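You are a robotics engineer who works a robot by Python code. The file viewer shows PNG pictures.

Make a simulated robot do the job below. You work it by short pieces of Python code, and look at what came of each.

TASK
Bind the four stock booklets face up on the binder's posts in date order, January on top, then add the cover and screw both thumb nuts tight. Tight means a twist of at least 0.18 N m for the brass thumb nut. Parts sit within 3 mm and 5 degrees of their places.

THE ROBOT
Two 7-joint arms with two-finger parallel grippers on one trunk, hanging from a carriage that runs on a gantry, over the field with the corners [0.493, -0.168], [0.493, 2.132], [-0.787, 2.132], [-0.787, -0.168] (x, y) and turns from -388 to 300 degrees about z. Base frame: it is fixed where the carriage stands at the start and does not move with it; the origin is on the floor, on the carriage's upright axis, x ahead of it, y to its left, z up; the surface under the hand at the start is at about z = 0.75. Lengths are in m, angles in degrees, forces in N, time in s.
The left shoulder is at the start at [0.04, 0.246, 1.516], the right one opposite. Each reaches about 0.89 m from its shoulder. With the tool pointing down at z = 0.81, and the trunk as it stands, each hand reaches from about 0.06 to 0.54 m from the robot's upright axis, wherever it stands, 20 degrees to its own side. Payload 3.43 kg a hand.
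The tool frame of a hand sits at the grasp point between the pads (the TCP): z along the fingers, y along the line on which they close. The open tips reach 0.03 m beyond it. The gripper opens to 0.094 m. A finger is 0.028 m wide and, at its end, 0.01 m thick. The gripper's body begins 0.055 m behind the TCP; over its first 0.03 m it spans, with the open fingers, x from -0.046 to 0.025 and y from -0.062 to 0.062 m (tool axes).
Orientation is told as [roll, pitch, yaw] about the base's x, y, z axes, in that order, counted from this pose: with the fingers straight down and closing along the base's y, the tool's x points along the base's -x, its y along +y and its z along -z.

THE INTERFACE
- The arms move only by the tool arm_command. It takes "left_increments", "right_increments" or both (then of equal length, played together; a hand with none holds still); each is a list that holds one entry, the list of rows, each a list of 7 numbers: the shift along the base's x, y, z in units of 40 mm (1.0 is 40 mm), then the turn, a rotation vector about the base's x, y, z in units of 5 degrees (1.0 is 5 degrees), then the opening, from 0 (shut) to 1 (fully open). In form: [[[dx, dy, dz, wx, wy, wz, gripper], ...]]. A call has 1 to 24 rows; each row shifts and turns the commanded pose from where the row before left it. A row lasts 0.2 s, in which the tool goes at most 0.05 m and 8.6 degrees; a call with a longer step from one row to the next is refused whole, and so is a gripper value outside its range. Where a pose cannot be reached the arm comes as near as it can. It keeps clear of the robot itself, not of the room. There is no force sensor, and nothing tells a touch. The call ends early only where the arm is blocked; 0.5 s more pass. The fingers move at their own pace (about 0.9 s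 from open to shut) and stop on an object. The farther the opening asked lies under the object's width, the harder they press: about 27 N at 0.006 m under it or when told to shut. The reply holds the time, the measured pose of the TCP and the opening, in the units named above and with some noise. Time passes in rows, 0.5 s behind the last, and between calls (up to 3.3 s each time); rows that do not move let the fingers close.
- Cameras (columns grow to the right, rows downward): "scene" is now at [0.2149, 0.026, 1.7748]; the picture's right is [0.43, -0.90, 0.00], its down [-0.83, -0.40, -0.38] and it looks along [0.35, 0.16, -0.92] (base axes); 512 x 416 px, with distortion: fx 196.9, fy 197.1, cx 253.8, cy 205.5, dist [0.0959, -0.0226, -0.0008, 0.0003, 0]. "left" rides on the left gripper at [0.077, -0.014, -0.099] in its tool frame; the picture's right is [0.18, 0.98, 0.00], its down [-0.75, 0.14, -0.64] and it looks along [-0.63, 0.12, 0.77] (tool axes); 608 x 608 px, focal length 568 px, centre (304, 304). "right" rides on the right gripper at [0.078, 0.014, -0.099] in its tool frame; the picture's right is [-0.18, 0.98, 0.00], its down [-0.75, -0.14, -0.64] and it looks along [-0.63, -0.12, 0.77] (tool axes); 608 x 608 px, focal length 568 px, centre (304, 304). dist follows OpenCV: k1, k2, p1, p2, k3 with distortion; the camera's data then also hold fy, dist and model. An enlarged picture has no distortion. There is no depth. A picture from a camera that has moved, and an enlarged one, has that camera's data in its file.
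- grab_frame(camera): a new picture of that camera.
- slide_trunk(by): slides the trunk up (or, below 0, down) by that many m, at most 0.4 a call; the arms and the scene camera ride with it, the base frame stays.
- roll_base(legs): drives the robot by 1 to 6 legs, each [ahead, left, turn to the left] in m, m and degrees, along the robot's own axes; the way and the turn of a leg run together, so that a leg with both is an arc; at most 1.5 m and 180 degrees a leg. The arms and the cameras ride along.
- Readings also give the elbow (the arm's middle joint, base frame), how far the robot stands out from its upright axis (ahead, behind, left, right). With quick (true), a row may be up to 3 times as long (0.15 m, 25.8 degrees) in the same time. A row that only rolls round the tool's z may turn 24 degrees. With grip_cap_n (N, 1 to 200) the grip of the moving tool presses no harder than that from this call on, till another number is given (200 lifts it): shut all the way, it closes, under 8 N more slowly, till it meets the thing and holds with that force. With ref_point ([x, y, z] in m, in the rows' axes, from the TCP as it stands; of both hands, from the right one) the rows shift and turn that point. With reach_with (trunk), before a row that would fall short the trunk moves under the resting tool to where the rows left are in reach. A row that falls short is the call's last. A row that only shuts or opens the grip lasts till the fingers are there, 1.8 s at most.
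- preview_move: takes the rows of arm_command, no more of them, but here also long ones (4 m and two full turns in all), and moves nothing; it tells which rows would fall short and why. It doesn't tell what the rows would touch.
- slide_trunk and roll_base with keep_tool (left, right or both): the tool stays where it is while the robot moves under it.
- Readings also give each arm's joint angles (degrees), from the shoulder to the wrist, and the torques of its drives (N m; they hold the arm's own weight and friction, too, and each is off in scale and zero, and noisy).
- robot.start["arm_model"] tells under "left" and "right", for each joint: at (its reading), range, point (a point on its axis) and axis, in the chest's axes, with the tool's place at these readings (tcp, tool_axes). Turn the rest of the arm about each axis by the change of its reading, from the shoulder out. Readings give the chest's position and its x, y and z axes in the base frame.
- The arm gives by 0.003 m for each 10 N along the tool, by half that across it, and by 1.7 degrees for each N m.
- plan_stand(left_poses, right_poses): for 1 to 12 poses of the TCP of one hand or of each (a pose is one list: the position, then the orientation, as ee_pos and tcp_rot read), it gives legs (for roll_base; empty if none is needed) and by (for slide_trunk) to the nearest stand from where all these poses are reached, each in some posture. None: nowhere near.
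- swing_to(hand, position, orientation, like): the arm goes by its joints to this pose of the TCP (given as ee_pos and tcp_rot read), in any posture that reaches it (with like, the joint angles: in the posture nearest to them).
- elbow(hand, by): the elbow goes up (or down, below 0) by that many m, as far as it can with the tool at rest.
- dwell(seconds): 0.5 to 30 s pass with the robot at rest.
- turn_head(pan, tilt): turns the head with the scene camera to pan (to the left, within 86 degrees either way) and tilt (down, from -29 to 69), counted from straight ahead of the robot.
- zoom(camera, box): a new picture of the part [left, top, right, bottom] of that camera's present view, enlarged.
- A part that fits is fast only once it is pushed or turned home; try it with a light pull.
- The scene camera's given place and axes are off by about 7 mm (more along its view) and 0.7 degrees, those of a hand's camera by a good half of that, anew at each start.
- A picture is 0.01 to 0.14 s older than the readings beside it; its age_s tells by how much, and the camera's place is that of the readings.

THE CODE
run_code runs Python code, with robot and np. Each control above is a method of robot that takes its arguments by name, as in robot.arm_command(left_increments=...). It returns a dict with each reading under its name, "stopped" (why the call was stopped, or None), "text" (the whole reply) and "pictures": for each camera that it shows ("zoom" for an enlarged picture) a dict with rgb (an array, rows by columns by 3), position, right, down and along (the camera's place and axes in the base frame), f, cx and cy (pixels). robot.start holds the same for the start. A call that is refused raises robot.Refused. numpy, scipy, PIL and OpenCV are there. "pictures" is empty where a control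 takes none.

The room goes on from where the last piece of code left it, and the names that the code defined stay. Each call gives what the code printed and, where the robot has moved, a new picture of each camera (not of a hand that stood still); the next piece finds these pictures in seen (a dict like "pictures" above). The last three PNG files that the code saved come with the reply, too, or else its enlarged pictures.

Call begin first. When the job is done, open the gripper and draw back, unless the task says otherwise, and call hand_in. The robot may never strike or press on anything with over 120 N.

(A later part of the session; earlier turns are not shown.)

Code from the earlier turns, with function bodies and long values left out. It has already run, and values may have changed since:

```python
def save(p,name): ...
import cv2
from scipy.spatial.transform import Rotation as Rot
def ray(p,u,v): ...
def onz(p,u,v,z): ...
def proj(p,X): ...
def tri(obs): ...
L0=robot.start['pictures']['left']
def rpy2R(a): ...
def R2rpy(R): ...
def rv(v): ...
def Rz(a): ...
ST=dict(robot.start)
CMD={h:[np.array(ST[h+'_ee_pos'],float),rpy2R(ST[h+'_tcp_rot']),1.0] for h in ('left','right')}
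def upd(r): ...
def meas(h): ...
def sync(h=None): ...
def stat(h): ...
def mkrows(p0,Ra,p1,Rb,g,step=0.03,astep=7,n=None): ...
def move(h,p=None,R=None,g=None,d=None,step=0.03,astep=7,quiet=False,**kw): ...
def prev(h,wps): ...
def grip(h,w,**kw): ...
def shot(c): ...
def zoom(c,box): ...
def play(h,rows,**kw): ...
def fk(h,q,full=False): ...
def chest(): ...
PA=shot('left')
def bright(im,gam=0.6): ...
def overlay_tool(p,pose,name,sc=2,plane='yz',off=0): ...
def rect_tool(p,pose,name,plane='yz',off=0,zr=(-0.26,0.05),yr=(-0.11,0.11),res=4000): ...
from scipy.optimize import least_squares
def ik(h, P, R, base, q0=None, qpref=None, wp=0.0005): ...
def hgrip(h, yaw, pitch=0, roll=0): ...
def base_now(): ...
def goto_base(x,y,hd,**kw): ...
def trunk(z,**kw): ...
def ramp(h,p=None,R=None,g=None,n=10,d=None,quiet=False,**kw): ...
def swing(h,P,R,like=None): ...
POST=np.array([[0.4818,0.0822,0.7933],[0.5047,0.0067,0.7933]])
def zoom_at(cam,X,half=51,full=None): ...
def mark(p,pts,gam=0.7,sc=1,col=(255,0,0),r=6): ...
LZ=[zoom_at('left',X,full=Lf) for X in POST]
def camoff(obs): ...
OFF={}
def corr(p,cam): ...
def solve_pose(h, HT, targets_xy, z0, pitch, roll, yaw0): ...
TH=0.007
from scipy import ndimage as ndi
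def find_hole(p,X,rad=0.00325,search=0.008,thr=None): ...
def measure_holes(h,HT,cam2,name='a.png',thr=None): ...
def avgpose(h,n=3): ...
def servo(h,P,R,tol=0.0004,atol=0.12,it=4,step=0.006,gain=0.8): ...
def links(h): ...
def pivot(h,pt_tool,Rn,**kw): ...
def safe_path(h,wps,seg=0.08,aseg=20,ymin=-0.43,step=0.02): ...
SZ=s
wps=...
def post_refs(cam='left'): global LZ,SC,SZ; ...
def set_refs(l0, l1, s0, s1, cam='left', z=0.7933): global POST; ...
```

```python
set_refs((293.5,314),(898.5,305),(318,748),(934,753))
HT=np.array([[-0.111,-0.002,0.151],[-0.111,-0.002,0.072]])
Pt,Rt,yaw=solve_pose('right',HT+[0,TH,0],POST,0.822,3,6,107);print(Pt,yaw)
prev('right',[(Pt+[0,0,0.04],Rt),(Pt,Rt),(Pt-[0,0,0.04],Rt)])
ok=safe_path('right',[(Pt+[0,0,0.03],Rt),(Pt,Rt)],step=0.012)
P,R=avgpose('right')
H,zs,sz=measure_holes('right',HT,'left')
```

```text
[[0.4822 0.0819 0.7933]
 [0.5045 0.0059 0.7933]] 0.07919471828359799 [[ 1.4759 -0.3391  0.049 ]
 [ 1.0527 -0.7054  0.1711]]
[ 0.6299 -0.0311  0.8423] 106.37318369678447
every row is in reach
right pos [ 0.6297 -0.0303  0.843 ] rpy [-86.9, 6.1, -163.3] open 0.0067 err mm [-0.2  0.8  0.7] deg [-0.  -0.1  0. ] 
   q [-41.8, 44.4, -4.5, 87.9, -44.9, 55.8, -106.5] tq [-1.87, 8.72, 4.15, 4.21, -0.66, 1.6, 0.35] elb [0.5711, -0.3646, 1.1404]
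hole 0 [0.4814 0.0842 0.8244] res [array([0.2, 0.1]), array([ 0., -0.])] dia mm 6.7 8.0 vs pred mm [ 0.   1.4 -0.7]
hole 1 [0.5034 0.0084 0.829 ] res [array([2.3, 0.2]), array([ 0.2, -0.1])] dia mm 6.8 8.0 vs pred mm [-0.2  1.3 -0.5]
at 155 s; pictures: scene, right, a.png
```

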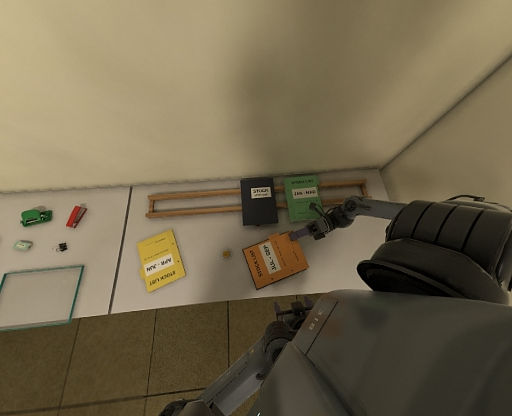

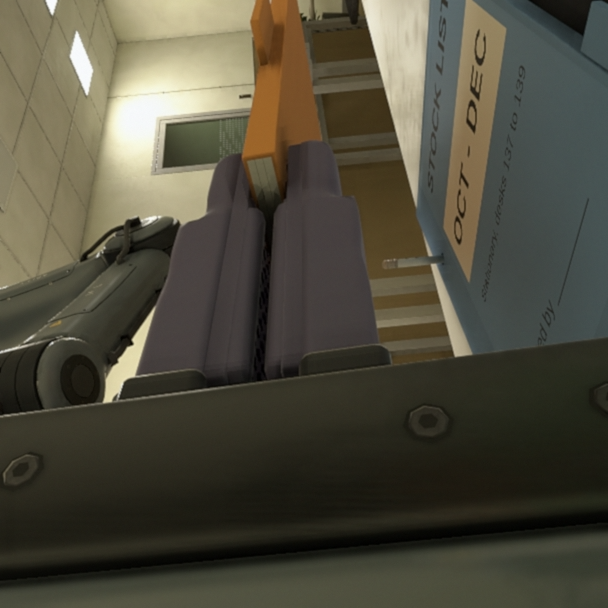

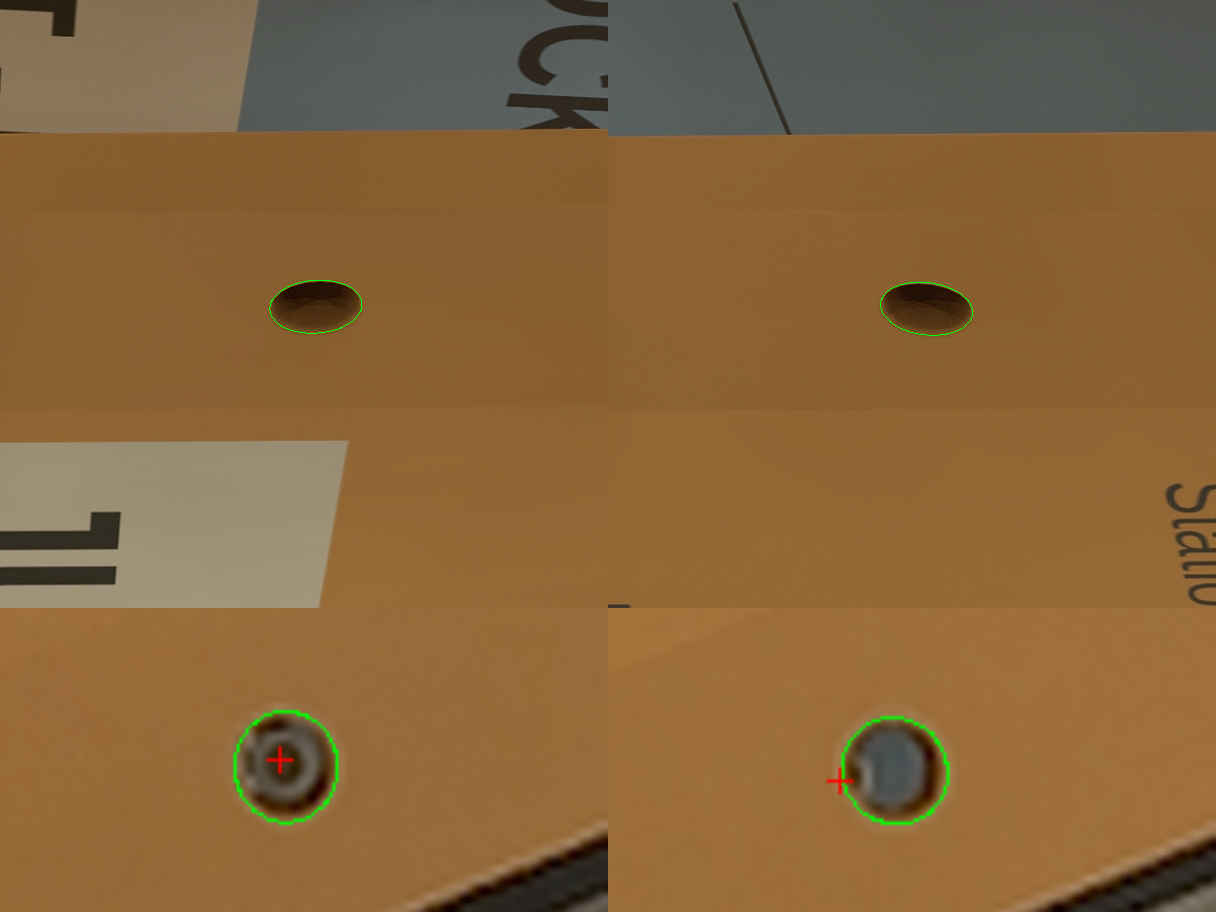

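```python
def align(h,cam2,zlow,th=TH,it=4,tol=0.00055,thr=None,H=None):
    global HT
    sgn=1 if h=='right' else -1
    for k in range(it+1):
        P,R=avgpose(h,2)
        if H is None or k>0: H,zs,sz=measure_holes(h,HT,cam2,thr=thr)
        if H[0] is None or H[1] is None: return False
        HT=np.array([R.T@(x-P) for x in H])
        B=np.array(H)+R@[0,sgn*th,0];E=B-POST
        print(' bottom err mm',np.round(E*1e3,2).tolist())
        dz=zlow-B[:,2].min()
        if np.linalg.norm(E[:,:2],axis=1).max()<tol and abs(dz)<0.0015: return True
        if k==it: return False
        a=B[0]-B[1];b=POST[0]-POST[1];dy=np.degrees(np.arctan2(a[0]*b[1]-a[1]*b[0],a[0]*b[0]+a[1]*b[1]))
        dy*=0.7
        m=B.mean(0);d=np.r_[-E.mean(0)[:2],dz]
        d=d+(Rz(dy)@(P-m)+m-P)
        r=move(h,d=d,R=Rz(dy)@CMD[h][1],step=0.005,quiet=True)
        if r.get('bad'): return False
print(align('right','left',0.7965,H=H));stat('right')
```

```text
bottom err mm [[-0.02, 2.12, 24.15], [-0.3, 2.33, 28.75]]
hole 0 [0.4822 0.0822 0.8031] res [array([-1. ,  0.3]), array([-0.2,  0.1])] dia mm 6.6 8.3 vs pred mm [-0.  -1.3  1.5]
hole 1 [0.5044 0.0063 0.8076] res [array([0.9, 0.2]), array([ 0., -0.])] dia mm 6.9 8.2 vs pred mm [ 0.  -1.3  1.4]
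 bottom err mm [[0.86, 0.07, 2.81], [0.64, 0.22, 7.35]]
hole 0 [0.4812 0.0822 0.8035] res [array([-2. ,  0.3]), array([-0.2,  0.1])] dia mm 6.6 7.8 vs pred mm [-1.2  2.  -1.6]
hole 1 [0.5033 0.0064 0.808 ] res [array([0.6, 0.1]), array([ 0., -0.])] dia mm 6.9 8.2 vs pred mm [-1.2  2.  -1.7]
 bottom err mm [[-0.17, 0.07, 3.27], [-0.4, 0.28, 7.78]]
True
right pos [ 0.6309 -0.0329  0.8223] rpy [-86.8, 6.0, -163.3] open 0.0067 err mm [1.3 0.1 0.5] deg [-0.2 -0.1 -0.2] 
   q [-37.6, 44.5, -9.5, 82.5, -44.8, 58.0, -108.7] tq [-1.65, 9.07, 4.3, 3.93, -0.69, 1.48, 0.33] elb [0.5809, -0.3548, 1.1301]
at 159 s; pictures: scene, right, a.png
```

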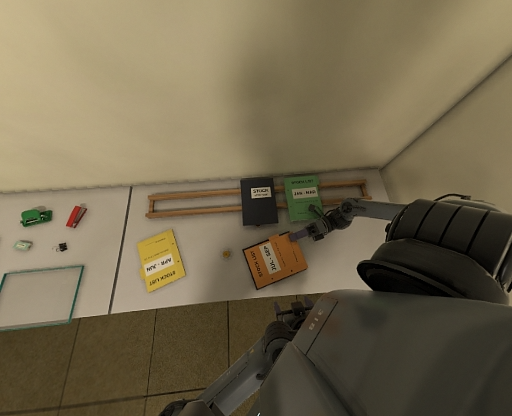

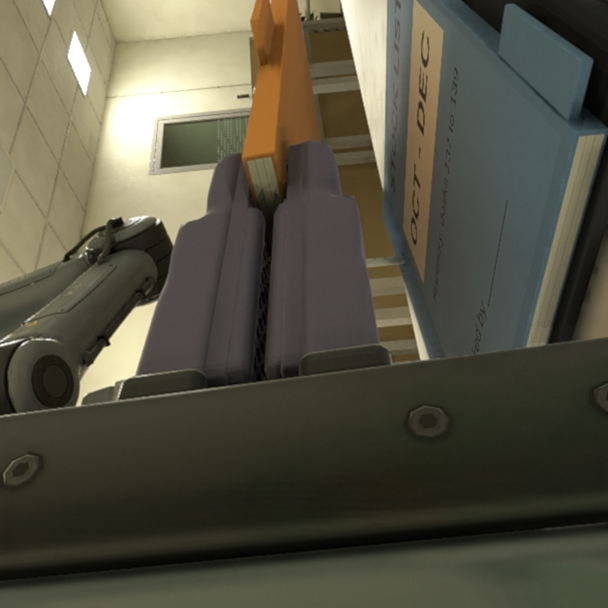

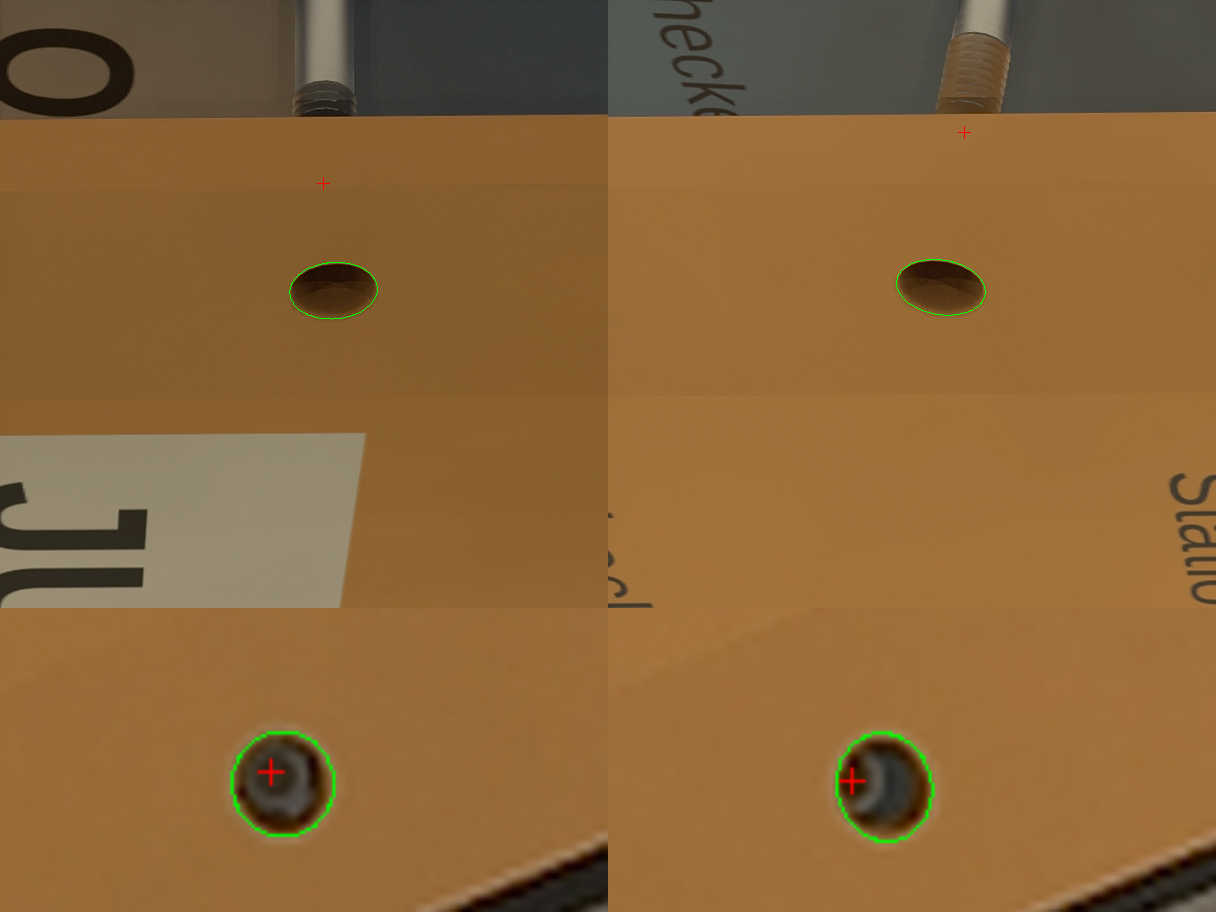

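```python
move('right',d=[0,0,-0.008],step=0.002)
P,R=avgpose('right',1);H,zs,sz=measure_holes('right',HT,'left')
print([np.round((H[i]+R@[0,TH,0]-POST[i])*1e3,2) for i in range(2)])
if H[0][2]<0.7975:
    move('right',d=[0,0,-0.008],step=0.002)
    P,R=avgpose('right',1);H,zs,sz=measure_holes('right',HT,'left')
```

```text
right pos [ 0.629  -0.0329  0.8141] rpy [-86.8, 6.0, -163.3] open 0.0067 err mm [-0.6  0.1  0.3] deg [-0.2 -0.1 -0.2] 
   q [-35.9, 44.5, -11.5, 80.4, -44.7, 58.8, -109.5] tq [-1.2, 9.01, 3.99, 3.55, -0.56, 1.41, 0.27] elb [0.5833, -0.3506, 1.1247]
hole 0 [0.481  0.0819 0.7959] res [array([-2. ,  0.4]), array([-0.3,  0.1])] dia mm 6.7 8.2 vs pred mm [ 1.5 -0.3  0.6]
hole 1 [0.5031 0.0061 0.8005] res [array([-0.2,  0.2]), array([-0.1,  0. ])] dia mm 6.9 8.0 vs pred mm [ 1.5 -0.4  0.6]
[array([-0.39, -0.17, -4.32]), array([-0.65, -0.04,  0.21])]
right pos [ 0.6307 -0.0328  0.8057] rpy [-86.8, 6.0, -163.2] open 0.0067 err mm [ 1.1  0.2 -0.1] deg [-0.2 -0.1 -0.1] 
   q [-33.9, 44.4, -13.7, 78.1, -44.6, 59.8, -110.2] tq [-1.72, 9.53, 3.96, 3.36, -0.75, 1.49, 0.3] elb [0.5894, -0.3435, 1.1186]
hole 0 [0.4818 0.0818 0.79  ] res [array([-0.9,  0.2]), array([-0.1,  0. ])] dia mm 8.9 8.5 vs pred mm [ 0.6 -0.4  3.3]
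hole 1 [0.504  0.006  0.7926] res [array([-0.6,  0.1]), array([-0.1,  0. ])] dia mm 7.2 8.1 vs pred mm [ 0.7 -0.4  1.4]
at 163 s; pictures: scene, right, a.png
```

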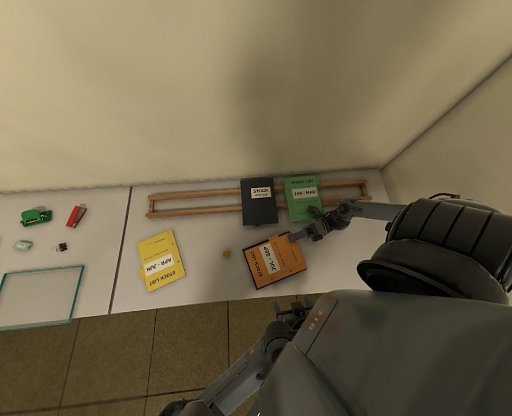

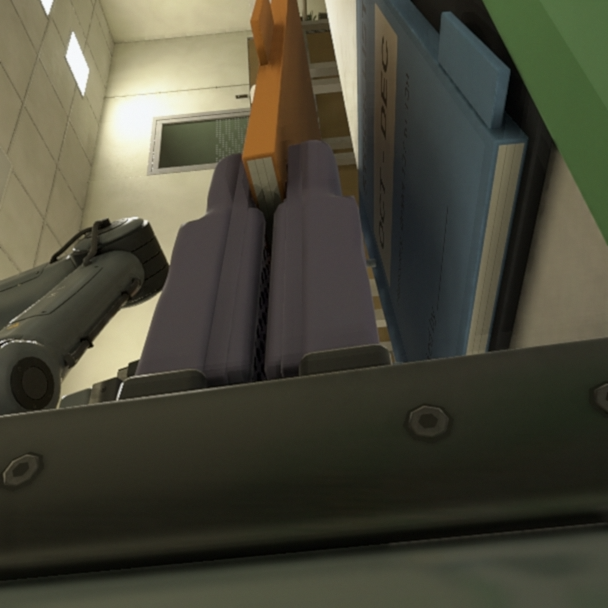

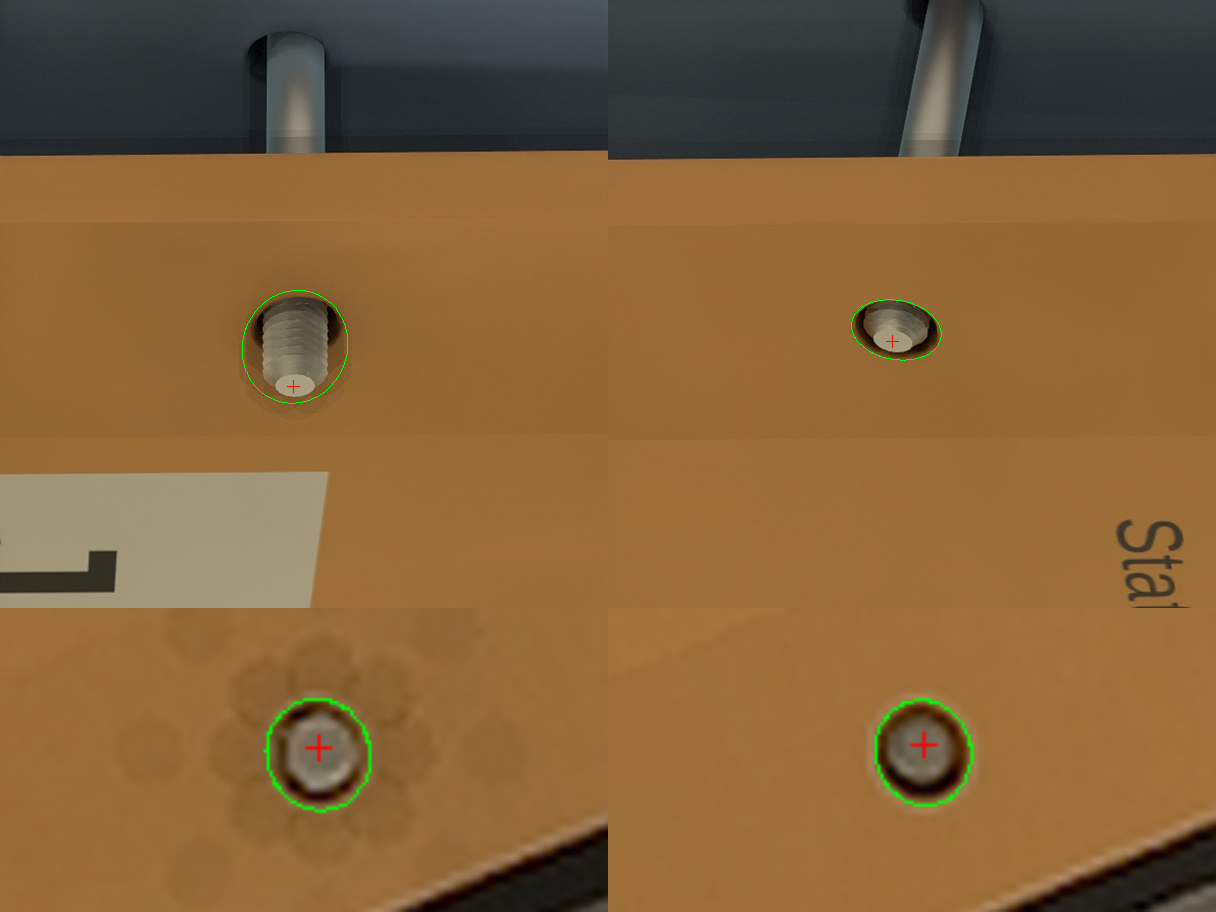

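```python
def release(h,w,tilt=6,back=0.036):
    sgn=1 if h=='right' else -1
    ramp(h,g=0.10,n=4,quiet=True);ramp(h,g=w/0.094,n=14)
    save(bright(shot('left' if h=='right' else 'right')['rgb'],0.7),'a.png')
    R=CMD[h][1];dirv=np.array([R[0,2],R[1,2],0]);dirv/=np.linalg.norm(dirv);side=np.cross([0,0,1],dirv)
    if tilt: pivot(h,[0,sgn*(w/2+0.01),0.03],rv(side*tilt)@R,astep=1.2,quiet=True)
    move(h,d=-dirv*back,step=0.003)
    save(bright(shot('left' if h=='right' else 'right')['rgb'],0.7),'b.png')
release('right',0.056)
```

```text
right pos [ 0.6304 -0.0329  0.8055] rpy [-86.8, 6.3, -163.4] open 0.0564 err mm [ 0.8  0.1 -0.3] deg [-0.1 -0.3 -0.3] 
   q [-34.0, 44.4, -13.8, 78.1, -44.4, 59.9, -110.4] tq [-1.57, 8.84, 3.9, 3.35, -0.62, 1.15, 0.25] elb [0.5877, -0.3433, 1.12]
right pos [ 0.6411 -0.0637  0.8098] rpy [-81.0, 6.2, -162.6] open 0.0562 err mm [ 2.5 -0.3  1.3] deg [ 0.1 -0.2 -0.1] 
   q [-40.3, 46.4, -7.0, 81.3, -45.1, 55.7, -109.2] tq [-2.76, 9.2, 4.18, 3.02, -0.58, 0.92, 0.19] elb [0.5848, -0.3626, 1.1412]
at 171 s; pictures: scene, right, a.png, b.png
```

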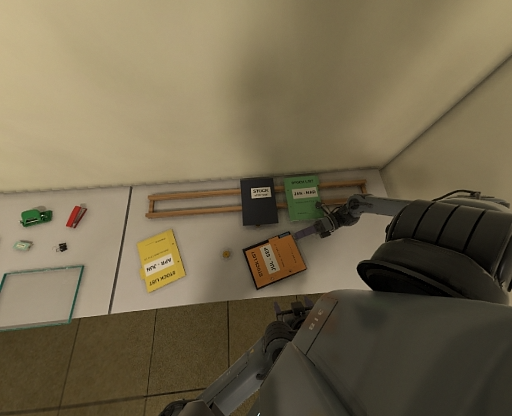

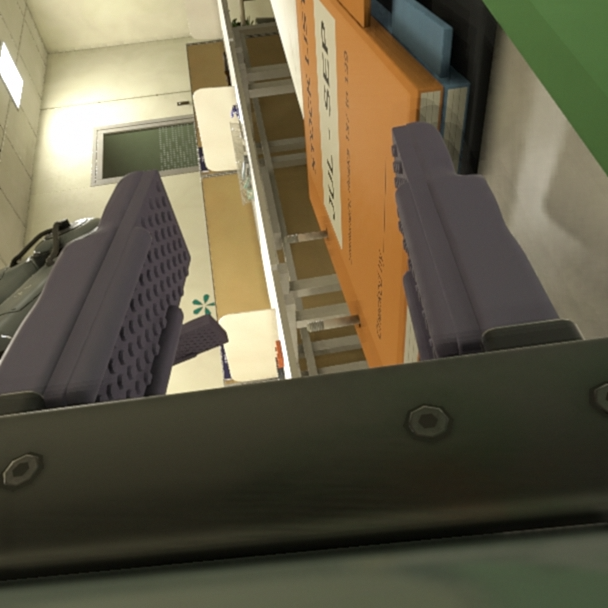

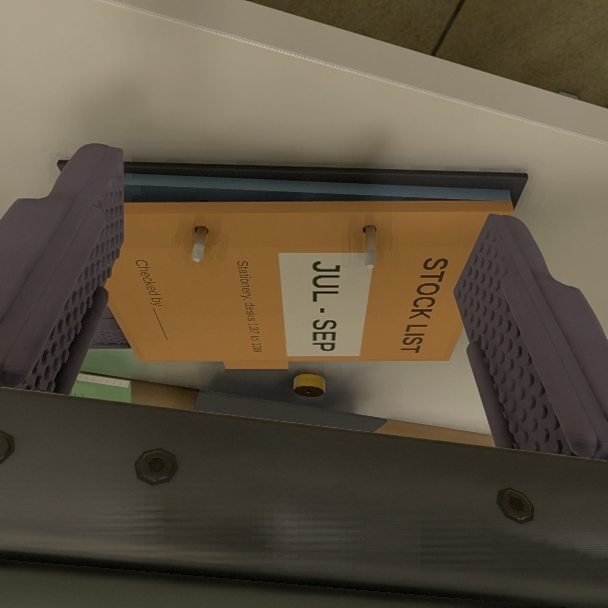

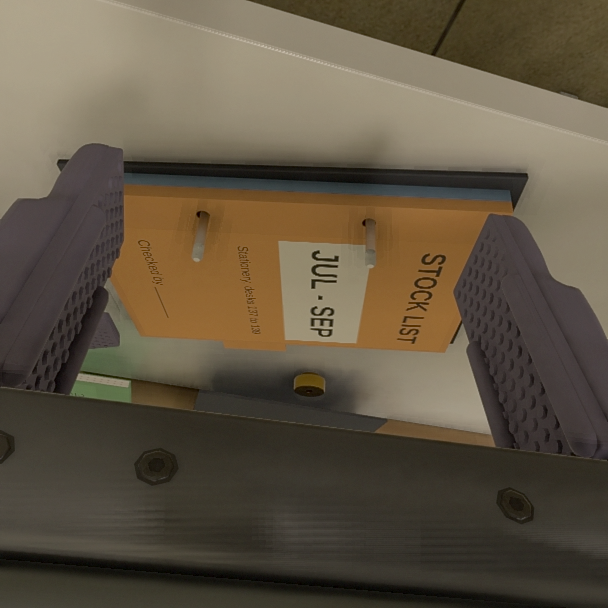

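```python
ok=safe_path('right',[([0.645,-0.06,0.86],CMD['right'][1]),([0.66,0.0,0.96],hgrip('right',95,5))])
goto_base(0.15,0.38,45);goto_base(0.15,0.38,5)
r=upd(robot.turn_head(pan=10,tilt=69))
stat('right');stat('left')
Rl=Rz(19)@rpy2R([0,0,0])
q,e,pts=ik('left',[0.50,0.50,0.97],Rl,base_now(),q0=[10,15,-20,90,0,-90,0]);print(np.round(q),e,pts[3])
for b in [(0.15,0.38,1.34,5),(0.25,0.38,1.34,5),(0.25,0.38,1.42,5),(0.3,0.35,1.42,5)]:
  for P in ([0.72,0.57,0.782],[0.58,0.525,0.782],[0.72,0.57,0.88]):
    q,e,pts=ik('left',P,Rl,b,q0=[10,15,-20,90,0,-90,0]);print(b,P,np.round(q),round(e,3),pts[3])
```

```text
right pos [0.6638 0.0014 0.96  ] rpy [-84.6, 0.1, -175.0] open 0.0562 err mm [3.8 1.4 0. ] deg [-0.4 -0.1 -0. ] 
   q [-57.8, 30.8, 23.2, 116.4, -43.2, 38.9, -81.3] tq [-4.36, 5.43, 5.25, 4.85, 0.12, 0.87, 0.21] elb [0.4741, -0.3896, 1.1672]
['robot x, y, heading: [0.1489, 0.3805, 45.7]', 'stands out: [0.26, 0.259, 0.358, 0.538]']
['robot x, y, heading: [0.148, 0.3832, 5.1]', 'stands out: [0.26, 0.259, 0.358, 0.538]']
right pos [0.3989 0.1122 0.9603] rpy [-84.8, 0.2, 144.9] open 0.0562 err mm [-0.3 -0.2  0. ] deg [0. 0. 0.] 
   q [-57.9, 30.8, 23.2, 116.3, -43.2, 39.0, -81.3] tq [-4.55, 5.18, 5.03, 5.52, 0.14, 0.98, 0.21] elb [0.0002, -0.0673, 1.1667]
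left pos [0.2071 0.311  0.8737] rpy [0.2, -19.8, -35.2] open 0.0941 err mm [-0.2 -0.1  0. ] deg [0. 0. 0.] 
   q [16.9, 12.2, -101.7, 118.6, -40.4, -95.4, 102.8] tq [1.97, -6.35, 2.45, 9.38, 0.67, -0.12, -0.08] elb [0.2575, 0.681, 1.0175]
[  -4.    2.  -27.  124.    0. -112.   41.] 1.4054888458219286 [0.1701 0.6303 1.0023]
(0.15, 0.38, 1.34, 5) [0.72, 0.57, 0.782] [ 32.  -5. -10.  47.  -6. -79.  31.] 0.0 [0.3737 0.6129 1.0692]
(0.15, 0.38, 1.34, 5) [0.58, 0.525, 0.782] [  5.  -2. -19.  84.  -0. -90.  34.] 0.0 [0.23   0.6133 1.0057]
(0.15, 0.38, 1.34, 5) [0.72, 0.57, 0.88] [ 29.  -5. -10.  67.   1. -97.  24.] 0.0 [0.3596 0.6082 1.0593]
(0.25, 0.38, 1.34, 5) [0.72, 0.57, 0.782] [ 11.  -2. -12.  77.  -1. -88.  28.] 0.0 [0.3629 0.6169 1.0134]
(0.25, 0.38, 1.34, 5) [0.58, 0.525, 0.782] [-10.   4. -23. 101.   1. -90.  37.] 0.0 [0.2372 0.6393 1.0014]
(0.25, 0.38, 1.34, 5) [0.72, 0.57, 0.88] [  11.   -1.  -15.   92.    7. -104.   22.] 0.0 [0.366  0.6218 1.0141]
(0.25, 0.38, 1.42, 5) [0.72, 0.57, 0.782] [ 15.  -1. -13.  59.  -8. -74.  35.] 0.0 [0.386  0.624  1.1008]
(0.25, 0.38, 1.42, 5) [0.58, 0.525, 0.782] [ -7.   4. -23.  86.  -5. -78.  42.] 0.0 [0.2538 0.6399 1.0803]
(0.25, 0.38, 1.42, 5) [0.72, 0.57, 0.88] [ 10.  -2. -12.  81.   0. -91.  26.] 0.0 [0.3612 0.6165 1.0929]
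(0.3, 0.35, 1.42, 5) [0.72, 0.57, 0.782] [  5.   1. -10.  72.  -7. -77.  30.] 0.0 [0.3776 0.6033 1.085 ]
(0.3, 0.35, 1.42, 5) [0.58, 0.525, 0.782] [-16.   7. -20.  94.  -4. -76.  39.] 0.0 [0.2512 0.6244 1.0875]
(0.3, 0.35, 1.42, 5) [0.72, 0.57, 0.88] [  2.  -0. -10.  91.   3. -93.  21.] 0.0 [0.3587 0.5962 1.0822]
at 182 s; pictures: scene, right, left
```

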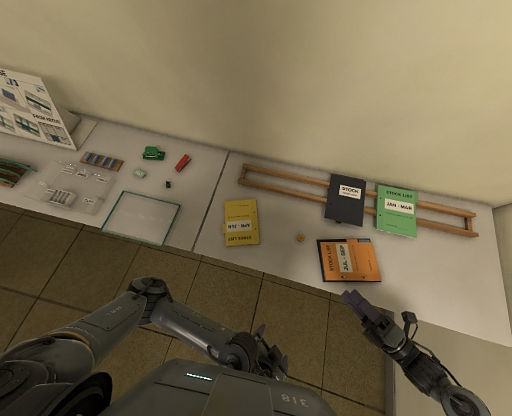

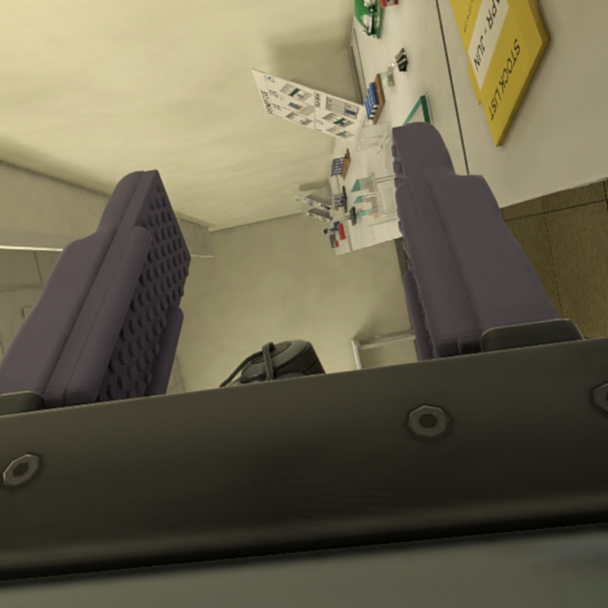

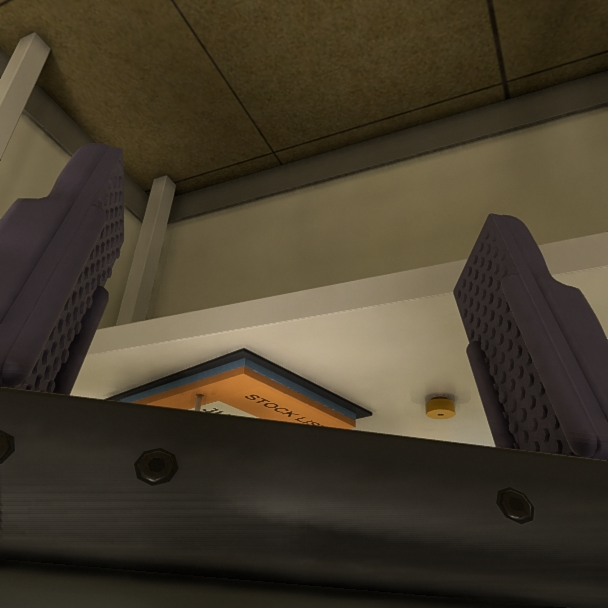

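```python
trunk(1.42)
q,e,pts=ik('left',[0.40,0.48,0.98],Rl,base_now(),q0=[10,15,-20,90,0,-90,0]);print(np.round(q),e,pts[3])
swing('left',[0.40,0.48,0.98],Rl,like=q)
goto_base(0.24,0.38,5)
YC=np.array([0.575,0.52,0.757])
def lookpose(h,X,yaw,pitch,dist,roll=0,row=200):
    R=Rz(yaw)@rpy2R([roll,pitch,0])
    s=1 if h=='left' else -1
    along=np.array([-0.63,0.12*s,0.77]);down=np.array([-0.75,0.14*s,-0.64]);d=along+down*(row-304)/568;d/=np.linalg.norm(d)
    cam=np.asarray(X)-dist*(R@d);return cam-R@np.array([0.077,-0.014*s,-0.099]),R
VIEWS=[]
for yaw,pit,ds in [(19,0,0.28),(-30,0,0.26),(-70,-10,0.26),(-20,-25,0.26),(30,-25,0.30),(70,-10,0.26),(110,0,0.26),(60,10,0.24),(10,10,0.24)]:
    P,R=lookpose('left',YC,yaw,pit,ds)
    ok=safe_path('left',[(P,R)],seg=0.3,aseg=60,step=0.03)
    if not ok: print('skip',yaw,pit);continue
    upd(robot.dwell(seconds=0.6))
    f=shot('left');VIEWS.append((f,meas('left')))
save(np.vstack([np.hstack([cv2.resize(VIEWS[min(i*3+j,len(VIEWS)-1)][0]['rgb'][:420],None,fx=0.66,fy=0.66) for j in range(3)]) for i in range(3)]),'a.png')
```

```text
chest [0.1483, 0.3803, 1.42]
[ -14.   11.  -37.  126.    1. -108.   52.] 1.5933986947050163e-05 [0.105  0.6742 1.0879]
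[]
left pos [0.4001 0.4786 0.9798] rpy [0.0, -0.2, 19.1] open 0.0941 err mm [0. 0. 0.] deg [0. 0. 0.] 
   q [-14.0, 12.0, -37.3, 126.3, 2.0, -107.9, 51.1] tq [2.86, -2.14, 0.19, 9.17, 0.24, -0.16, -0.05] elb [0.107, 0.6748, 1.0877]
['robot x, y, heading: [0.2396, 0.3784, 4.9]', 'stands out: [0.313, 0.259, 0.374, 0.538]']
left pos [0.5246 0.4903 0.9012] rpy [0.1, -0.1, 18.9] open 0.0941 err mm [ 0.9  0.6 -0.5] deg [ 0.1 -0.1 -0.1] 
   q [-13.7, 9.2, -31.8, 112.3, 2.4, -95.8, 44.6] tq [3.06, -2.15, 0.06, 9.57, 0.38, -0.03, -0.04] elb [0.2014, 0.6573, 1.0882]
left pos [0.527  0.5377 0.8838] rpy [0.1, 0.0, -30.0] open 0.0941 err mm [-0.8  2.1 -0.5] deg [ 0.1 -0.  -0. ] 
   q [-17.9, 4.7, -16.5, 111.1, -18.8, -92.7, 1.0] tq [2.8, -2.12, 0.15, 9.37, 0.26, -0.1, -0.05] elb [0.1801, 0.6413, 1.0893]
left pos [0.5412 0.5839 0.8723] rpy [-0.1, -9.9, -69.9] open 0.0941 err mm [-0.4  1.5 -1.6] deg [0.1 0.1 0.1] 
   q [-20.8, -10.7, -1.2, 110.4, 14.6, -87.4, -92.3] tq [3.03, -2.42, -1.91, 9.3, 0.17, -0.1, -0.04] elb [0.1754, 0.5531, 1.0974]
!! ["left hand out of reach, approached as far as the arm can: row 1 (row 1: the arm would meet the robot's body; short by 0.007 m and 5.0 degrees)", "left joints allow a turn about the tool's z of: [0.0, -320.0]"]
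left pos [0.5413 0.5839 0.8722] rpy [-0.1, -9.9, -69.9] open 0.0941 err mm [0. 0. 0.] deg [0. 0. 0.] 
   q [-20.7, -10.7, -1.2, 110.4, 14.6, -87.4, -92.3] tq [2.95, -2.34, -1.56, 9.65, 0.13, -0.11, -0.05] elb [0.1754, 0.5531, 1.0974]
skip -20 -25
!! ["left hand out of reach, approached as far as the arm can: row 1 (row 1: the arm would meet the robot's body; short by 0.007 m and 4.0 degrees)", "left joints allow a turn about the tool's z of: [0.0, -320.0]"]
left pos [0.5413 0.5839 0.8722] rpy [-0.1, -9.9, -69.9] open 0.0941 err mm [0. 0. 0.] deg [0. 0. 0.] 
   q [-20.7, -10.6, -1.2, 110.4, 14.6, -87.4, -92.3] tq [2.93, -2.65, -1.71, 9.43, 0.08, -0.13, -0.07] elb [0.1754, 0.5531, 1.0974]
skip 30 -25
left pos [0.5592 0.452  0.8759] rpy [0.2, -10.0, 70.0] open 0.0941 err mm [-1.3  1.3  2. ] deg [0.1 0.2 0. ] 
   q [11.8, 11.4, -68.7, 93.5, 61.3, -99.0, 70.9] tq [6.0, -5.33, 3.12, 8.42, 0.58, -0.01, -0.04] elb [0.335, 0.6722, 1.0901]
left pos [0.5981 0.4794 0.8862] rpy [0.0, -0.1, 110.2] open 0.0941 err mm [-3.   1.7  1.9] deg [0.1 0.  0.2] 
   q [5.4, 4.0, -46.1, 91.9, 66.3, -97.3, 85.1] tq [6.57, -5.51, 1.34, 9.2, 0.28, 0.0, -0.08] elb [0.3128, 0.6336, 1.0881]
left pos [0.5701 0.5002 0.8744] rpy [0.3, 9.7, 59.8] open 0.0941 err mm [-2.4  1.1  2.4] deg [ 0.4  0.1 -0.3] 
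   q [-7.4, -2.6, -24.7, 98.4, 40.4, -96.3, 39.0] tq [5.48, -4.68, -0.91, 9.41, 0.18, -0.31, -0.04] elb [0.2455, 0.5975, 1.0828]
left pos [0.5548 0.5099 0.8765] rpy [0.0, 9.6, 10.1] open 0.0941 err mm [-2.6  1.4  4.5] deg [ 0.1 -0.4  0.1] 
   q [-7.1, 2.1, -26.7, 99.5, 20.2, -101.2, 11.9] tq [4.74, -3.63, -0.09, 9.59, 0.32, -0.3, -0.04] elb [0.2452, 0.6243, 1.0797]
at 214 s; pictures: scene, right, left, a.png
```

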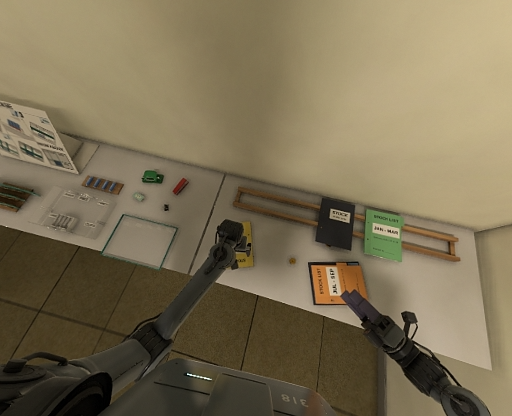

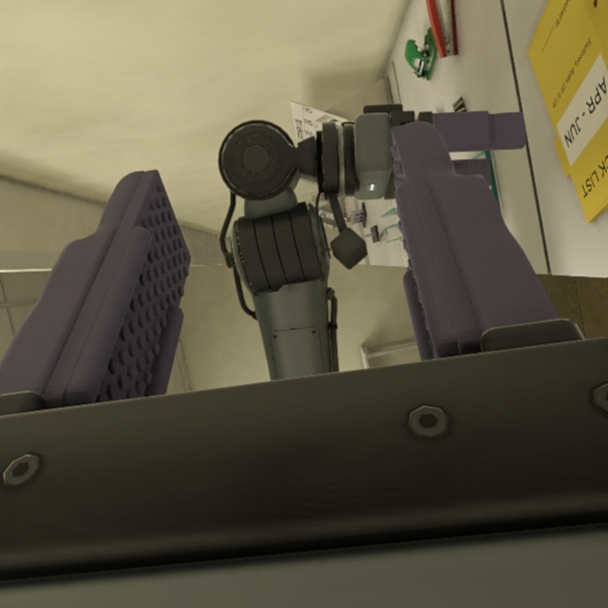

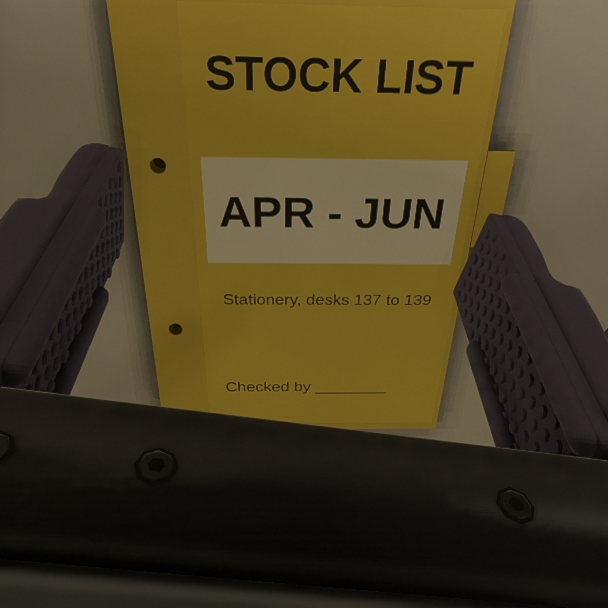

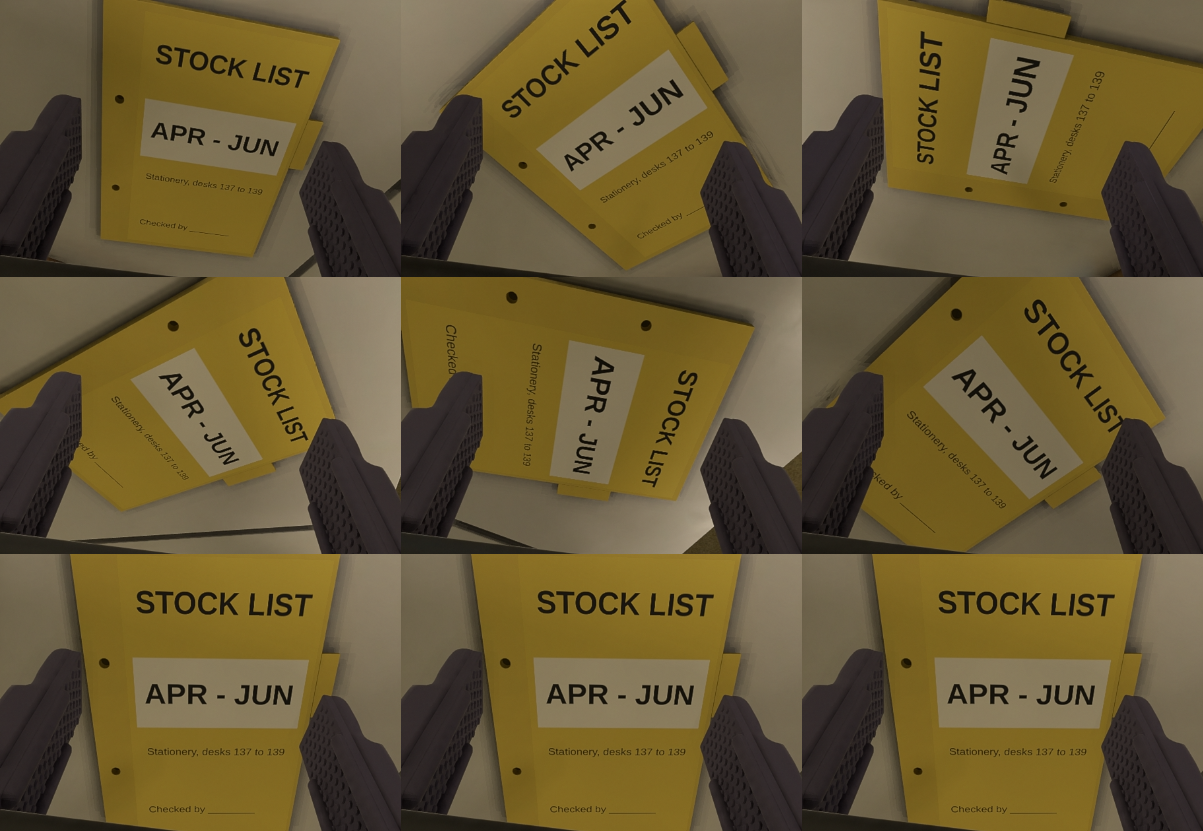

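```python
for yaw,pit,ds,ro in [(10,-28,0.26,0),(10,-5,0.25,-25)]:
    P,R=lookpose('left',YC,yaw,pit,ds,roll=ro)
    ok=safe_path('left',[(P,R)],seg=0.3,aseg=60,step=0.03)
    upd(robot.dwell(seconds=0.6))
    f=shot('left');VIEWS.append((f,meas('left')))
def refine_quad(img,quad,chan,win=4):
    g=chan(img.astype(np.float32));lines=[]
    for i in range(4):
        a,b=quad[i],quad[(i+1)%4];t=(b-a)/np.linalg.norm(b-a);n=np.array([-t[1],t[0]]);pts=[]
        for s in np.linspace(0.12,0.88,25):
            c=a+(b-a)*s;o=np.arange(-win,win+0.01,0.25);S=c+o[:,None]*n
            v=ndi.map_coordinates(g,[S[:,1],S[:,0]],order=1);d=np.abs(np.gradient(v));d=np.maximum(d-0.35*d.max(),0)
            pts.append(c+n*(o@d/d.sum()))
        l=cv2.fitLine(np.array(pts,np.float32),cv2.DIST_HUBER,0,0.01,0.01).ravel();lines.append(l)
    out=[]
    for i in range(4):
        l1,l2=lines[i-1],lines[i];s=np.linalg.solve(np.array([l1[:2],-l2[:2]]).T,l2[2:]-l1[2:]);out.append(l1[2:]+s[0]*l1[:2])
    return np.array(out,float)
LAB=np.array([onz(VIEWS[6][0],u,v,0.757) for u,v in [(201,157),(468,161),(451,264),(207,263)]])
OBS=[]
for f,pose in VIEWS:
    ch=lambda im:cv2.GaussianBlur(im[...,2],(0,0),0.8)
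    q=refine_quad(f['rgb'],proj(f,LAB),ch,win=9);q=refine_quad(f['rgb'],q,ch,win=3);OBS.append(q)
    print(np.round(q-proj(f,LAB),1).tolist())
def apply_cal(p,x):
    M=np.array([p['right'],p['down'],p['along']]).T;M2=M@Rot.from_rotvec(x[3:6]).as_matrix()
    q=dict(p);q['position']=np.array(p['position'])+M@x[:3];q['right'],q['down'],q['along']=M2.T;return q
def res(x):
    X=x[6:].reshape(4,3)
    return np.r_[np.concatenate([(proj(apply_cal(f,x[:6]),X)-0.5-o).ravel() for (f,_),o in zip(VIEWS,OBS)]),x[:3]/0.008,x[3:6]/0.014]
s=least_squares(res,np.r_[np.zeros(6),LAB.ravel()],loss='soft_l1');print('cal',s.x[:3]*1e3,np.degrees(s.x[3:6]),'rms',np.sqrt(np.mean(s.fun[:-6]**2)));print(s.x[6:].reshape(4,3))
print(np.round(s.fun[:-6].reshape(-1,8),1))
CAL={'left':s.x[:6].copy()}
print(np.sqrt(np.diag(np.linalg.inv(s.jac.T@s.jac)))[:9]*1e3)
```

```text
left pos [0.4751 0.4932 0.8484] rpy [0.1, -28.3, 9.9] open 0.0941 err mm [-0.4  1.   1.8] deg [ 0.1 -0.3 -0.1] 
   q [3.6, 29.3, -87.1, 106.5, 65.5, -64.3, 29.5] tq [2.68, -0.11, 2.22, 8.22, 0.8, 0.18, -0.09] elb [0.2717, 0.7648, 1.112]
left pos [0.5149 0.5533 0.8673] rpy [-25.0, -4.9, 10.0] open 0.0941 err mm [-0.3  1.4  3.2] deg [-0.   0.1  0. ] 
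   q [-13.5, 29.5, -17.6, 108.1, -61.4, -42.8, 93.0] tq [3.83, 5.94, 3.15, 8.56, 0.43, 0.35, -0.04] elb [0.2054, 0.7798, 1.1224]
[[4.4, -1.4], [6.4, -1.0], [4.7, 0.4], [4.8, -0.6]]
[[-3.7, -0.1], [-1.1, -1.7], [-0.7, 0.7], [-2.2, 0.0]]
[[-4.9, -0.8], [-5.4, -3.4], [-3.1, -1.8], [-3.8, -1.3]]
[[3.1, 0.4], [2.6, 1.2], [1.0, 0.9], [2.9, 1.2]]
[[3.3, 8.3], [2.2, 6.0], [1.7, 5.4], [3.6, 9.8]]
[[3.9, 4.9], [3.4, 4.4], [2.0, 4.3], [4.3, 5.8]]
[[-1.0, -0.8], [-0.2, -0.9], [-1.1, -0.0], [0.2, -0.5]]
[[-2.8, 1.5], [0.6, 2.3], [-0.8, 2.9], [-1.5, 1.9]]
[[-1.0, 0.8], [1.7, 2.0], [0.2, 3.2], [-0.1, 1.7]]
cal [  1.7886   5.336  -56.1949] [-0.4265 -0.2525  0.1379] rms 1.2086536551032707
[[0.5686 0.4643 0.7559]
 [0.5249 0.5906 0.7558]
 [0.5797 0.6096 0.7561]
 [0.6234 0.4834 0.7563]]
[[-5.   0.1 -1.   0.8 -1.3  1.4 -4.5  1.3]
 [ 0.  -0.6  0.3 -0.8  0.5 -0.7  0.1 -0.6]
 [-0.3  0.7 -1.   1.2 -0.4  1.2 -0.4  1. ]
 [ 0.3  2.2  0.7  1.5  0.7  1.7 -0.   2.7]
 [ 0.1 -1.2 -0.3 -0.5 -0.7 -0.2 -0.9 -1. ]
 [-0.2 -0.1 -1.2 -1.3 -0.5 -1.8  0.6 -0.8]
 [ 1.   0.5  0.1  1.   0.1  0.5  0.9 -0.3]
 [ 0.3 -0.1  2.  -0.7  1.8 -0.8  0.5 -0.1]
 [ 0.3 -0.7  0.3  0.   0.2 -0.6  0.2 -1.1]]
[ 2.0601  2.4271 11.7086  4.8909  7.1892  8.6122  0.6339  2.2618  0.7098]
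at 219 s; pictures: scene, left
```

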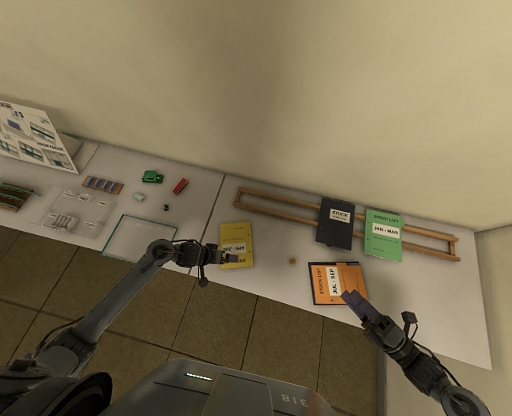

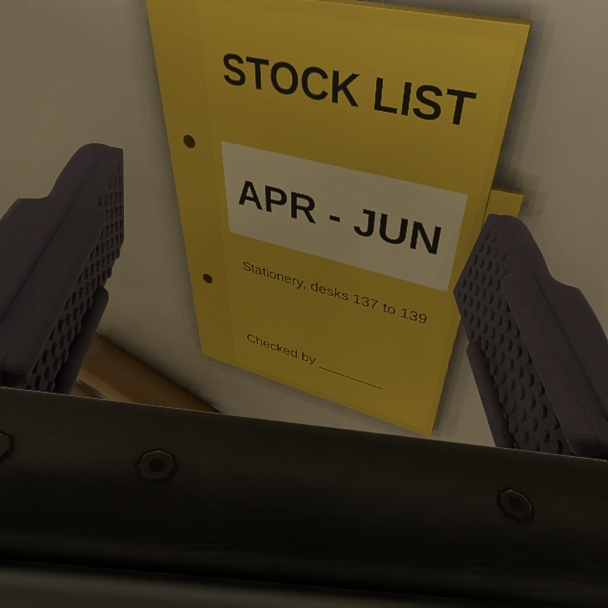

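```python
V2=[f for f,_ in VIEWS]+[L0]
ch=lambda im:cv2.GaussianBlur(im[...,2],(0,0),0.8)
q=refine_quad(L0['rgb'],np.array([[273,150],[415,129],[416,185],[283,203.]]),ch,win=4);OB2=OBS+[refine_quad(L0['rgb'],q,ch,win=3)]
YH=np.array([onz(VIEWS[6][0],u,v,0.757) for u,v in [(158,165),(176,329)]])
HO=[]
for f in V2:
    row=[]
    for X in YH:
        u=proj(f,X)
        a=find_hole(f,X) if (15<u[0]<590 and 15<u[1]<380) else None
        row.append(None if a is None or a[0]>14 else np.array(a[1:3]))
    HO.append(row)
print(HO)
def res(x):
    X=x[6:18].reshape(4,3);Y=x[18:].reshape(2,3);r=[]
    for f,o,ho in zip(V2,OB2,HO):
        c=apply_cal(f,x[:6]);r.append((proj(c,X)-0.5-o).ravel())
        for i in range(2):
            if ho[i] is not None: r.append(proj(c,Y[i])-0.5-ho[i])
    return np.r_[np.concatenate(r),x[:3]/0.004,x[3:6]/0.007]
s=least_squares(res,np.r_[np.zeros(6),LAB.ravel(),YH.ravel()]);print('cal',s.x[:3]*1e3,np.degrees(s.x[3:6]),'rms',np.sqrt(np.mean(s.fun[:-6]**2)));X=s.x[6:].reshape(6,3);print(X,np.linalg.norm(X[4]-X[5]))
print(np.sqrt(np.diag(np.linalg.inv(s.jac.T@s.jac)))[:9]*1e3);print(np.round(s.fun,1))
CAL={'left':s.x[:6].copy()}
P,R=meas('left');f=shot('left');w=ST['left_opening']
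for v in [(0.014,w/2,0.03),(-0.014,w/2,0.03),(0.014,-w/2,0.03),(-0.014,-w/2,0.03)]:
    print(v,proj(f,P+R@v),proj(apply_cal(f,CAL['left']),P+R@v))
```

```text
[[array([180.6541, 149.9245]), array([174.9505, 283.7426])], [array([184.2422, 249.9766]), array([288.9176, 342.4471])], [array([252.1807, 286.5904]), array([395.4177, 309.4051])], [array([261.9749,  74.046 ]), None], [array([371.0723,  73.3494]), array([167.5371,  30.8304])], [array([233.5679,  56.4321]), None], [array([157.6175, 165.3041]), array([175.3623, 328.6957])], [array([168.7355, 166.4711]), array([199.9 , 251.02])], [array([188.9489, 141.2263]), array([207.0988, 278.0617])], [array([250.6316, 157.3333]), array([269.9286, 241.1905])]]
cal [  0.6569  -1.2115 -11.0033] [-0.2338 -0.0784  0.3395] rms 1.3931948034047767
[[0.5692 0.473  0.7563]
 [0.5323 0.5806 0.7564]
 [0.579  0.5967 0.7565]
 [0.616  0.4891 0.7564]
 [0.579  0.4573 0.756 ]
 [0.656  0.4842 0.7569]] 0.08151655190936867
[0.4947 0.5062 2.1527 1.517  2.2611 4.4721 0.2986 0.4309 0.4284]
[-4.   0.7 -3.4  1.  -3.1  0.7 -3.6  0.8 -3.9  0.7 -3.1  0.9  0.2 -0.7 -0.  -0.4 -0.1 -0.7  0.2 -1.   0.3 -0.8  0.1 -1.  -0.5  1.2 -0.6  2.7 -0.6
  2.3 -0.8  1.1 -0.5  1.4 -1.3  1.   0.8  2.9  0.1  1.6  0.3  1.8  0.9  3.   0.9  3.1 -0.7 -1.3 -0.9 -0.8 -1.2 -0.5 -1.1 -1.2 -0.9 -1.5 -0.7  0.2
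 -0.2 -1.5 -0.6 -1.3 -0.4 -1.2 -0.  -1.6 -0.2 -1.4  1.1  0.1  1.8  0.7  1.6  0.9  1.1  0.1  1.2 -0.2  1.1  0.   2.  -0.8  2.2 -1.5  1.8 -1.7  1.6
 -0.9  2.  -0.9  1.5  0.   0.9 -1.2  1.3 -0.8  1.2 -1.1  0.8 -1.4  0.7 -1.4  0.9 -1.4 -0.1  0.   1.7 -0.4  1.9  0.1  0.3  0.6 -0.3  0.1  0.3  0.9
  0.2 -0.3 -2.8 -0.6 -0.2  0.8]
(0.014, 0.04705, 0.03) [494.0447 202.4611] [478.8155 210.4691]
(-0.014, 0.04705, 0.03) [455.6562 286.3506] [444.7514 288.2271]
(0.014, -0.04705, 0.03) [121.8731 137.5901] [132.7809 153.3763]
(-0.014, -0.04705, 0.03) [123.6853 234.9719] [133.9099 242.4735]
at 219 s; pictures: none, as the robot has not moved
```

```python
FT=[((0.014,0.048,0.03),(492,215)),((-0.014,0.048,0.03),(454,291)),((0.014,-0.048,0.03),(123,148)),((-0.014,-0.048,0.03),(124,246))]
fL,PL,RL=f,P,R
def res2(x):
    c=apply_cal(fL,x[:6])
    return np.r_[res(x),np.concatenate([(proj(c,PL+RL@v)-u)/2.5 for v,u in FT]),(np.linalg.norm(x[18:21]-x[21:24])-0.080)/0.0003]
s=least_squares(res2,s.x,loss='soft_l1',f_scale=1.5);print('cal',s.x[:3]*1e3,np.degrees(s.x[3:6]));X=s.x[6:].reshape(6,3);print(X,np.linalg.norm(X[4]-X[5]));print(np.round(s.fun[-15:],1))
CAL['left']=s.x[:6].copy()
yh=X[4:].copy();t=(yh[1]-yh[0]);t[2]=0;t/=np.linalg.norm(t);n=np.cross([0,0,1],t);m=yh.mean(0)
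print('yaw',np.degrees(np.arctan2(t[1],t[0])))
YCN=[m+t*b+n*a for a,b in [(-0.012,-0.105),(0.136,-0.105),(0.136,0.105),(-0.012,0.105)]];print(np.array(YCN))
save(mark(apply_cal(VIEWS[0][0],CAL['left']),YCN),'a.png')
c=apply_cal(PA,CAL['left']);print('table edge',[onz(c,u,v,0.75) for u,v in [(300,13),(600,78)]])
```

```text
cal [-0.168  -2.254  -5.4044] [-0.2358  0.1354  0.1666]
[[0.5696 0.4739 0.7565]
 [0.5329 0.579  0.7565]
 [0.5787 0.5951 0.7566]
 [0.6152 0.4899 0.7566]
 [0.5791 0.4586 0.7563]
 [0.6545 0.4852 0.7568]] 0.07992098526734501
[-0.  -0.6 -1.4 -0.6  0.3  0.4 -0.9 -1.1 -0.4  0.5  0.2  0.9  0.5 -1.2 -0.3]
yaw 19.45122124903818
[[0.5218 0.4256 0.7565]
 [0.4725 0.5652 0.7565]
 [0.6705 0.6351 0.7565]
 [0.7198 0.4956 0.7565]]
table edge [array([0.4175, 0.0957, 0.75  ]), array([0.4193, 0.2559, 0.75  ])]
at 219 s; pictures: a.png
```

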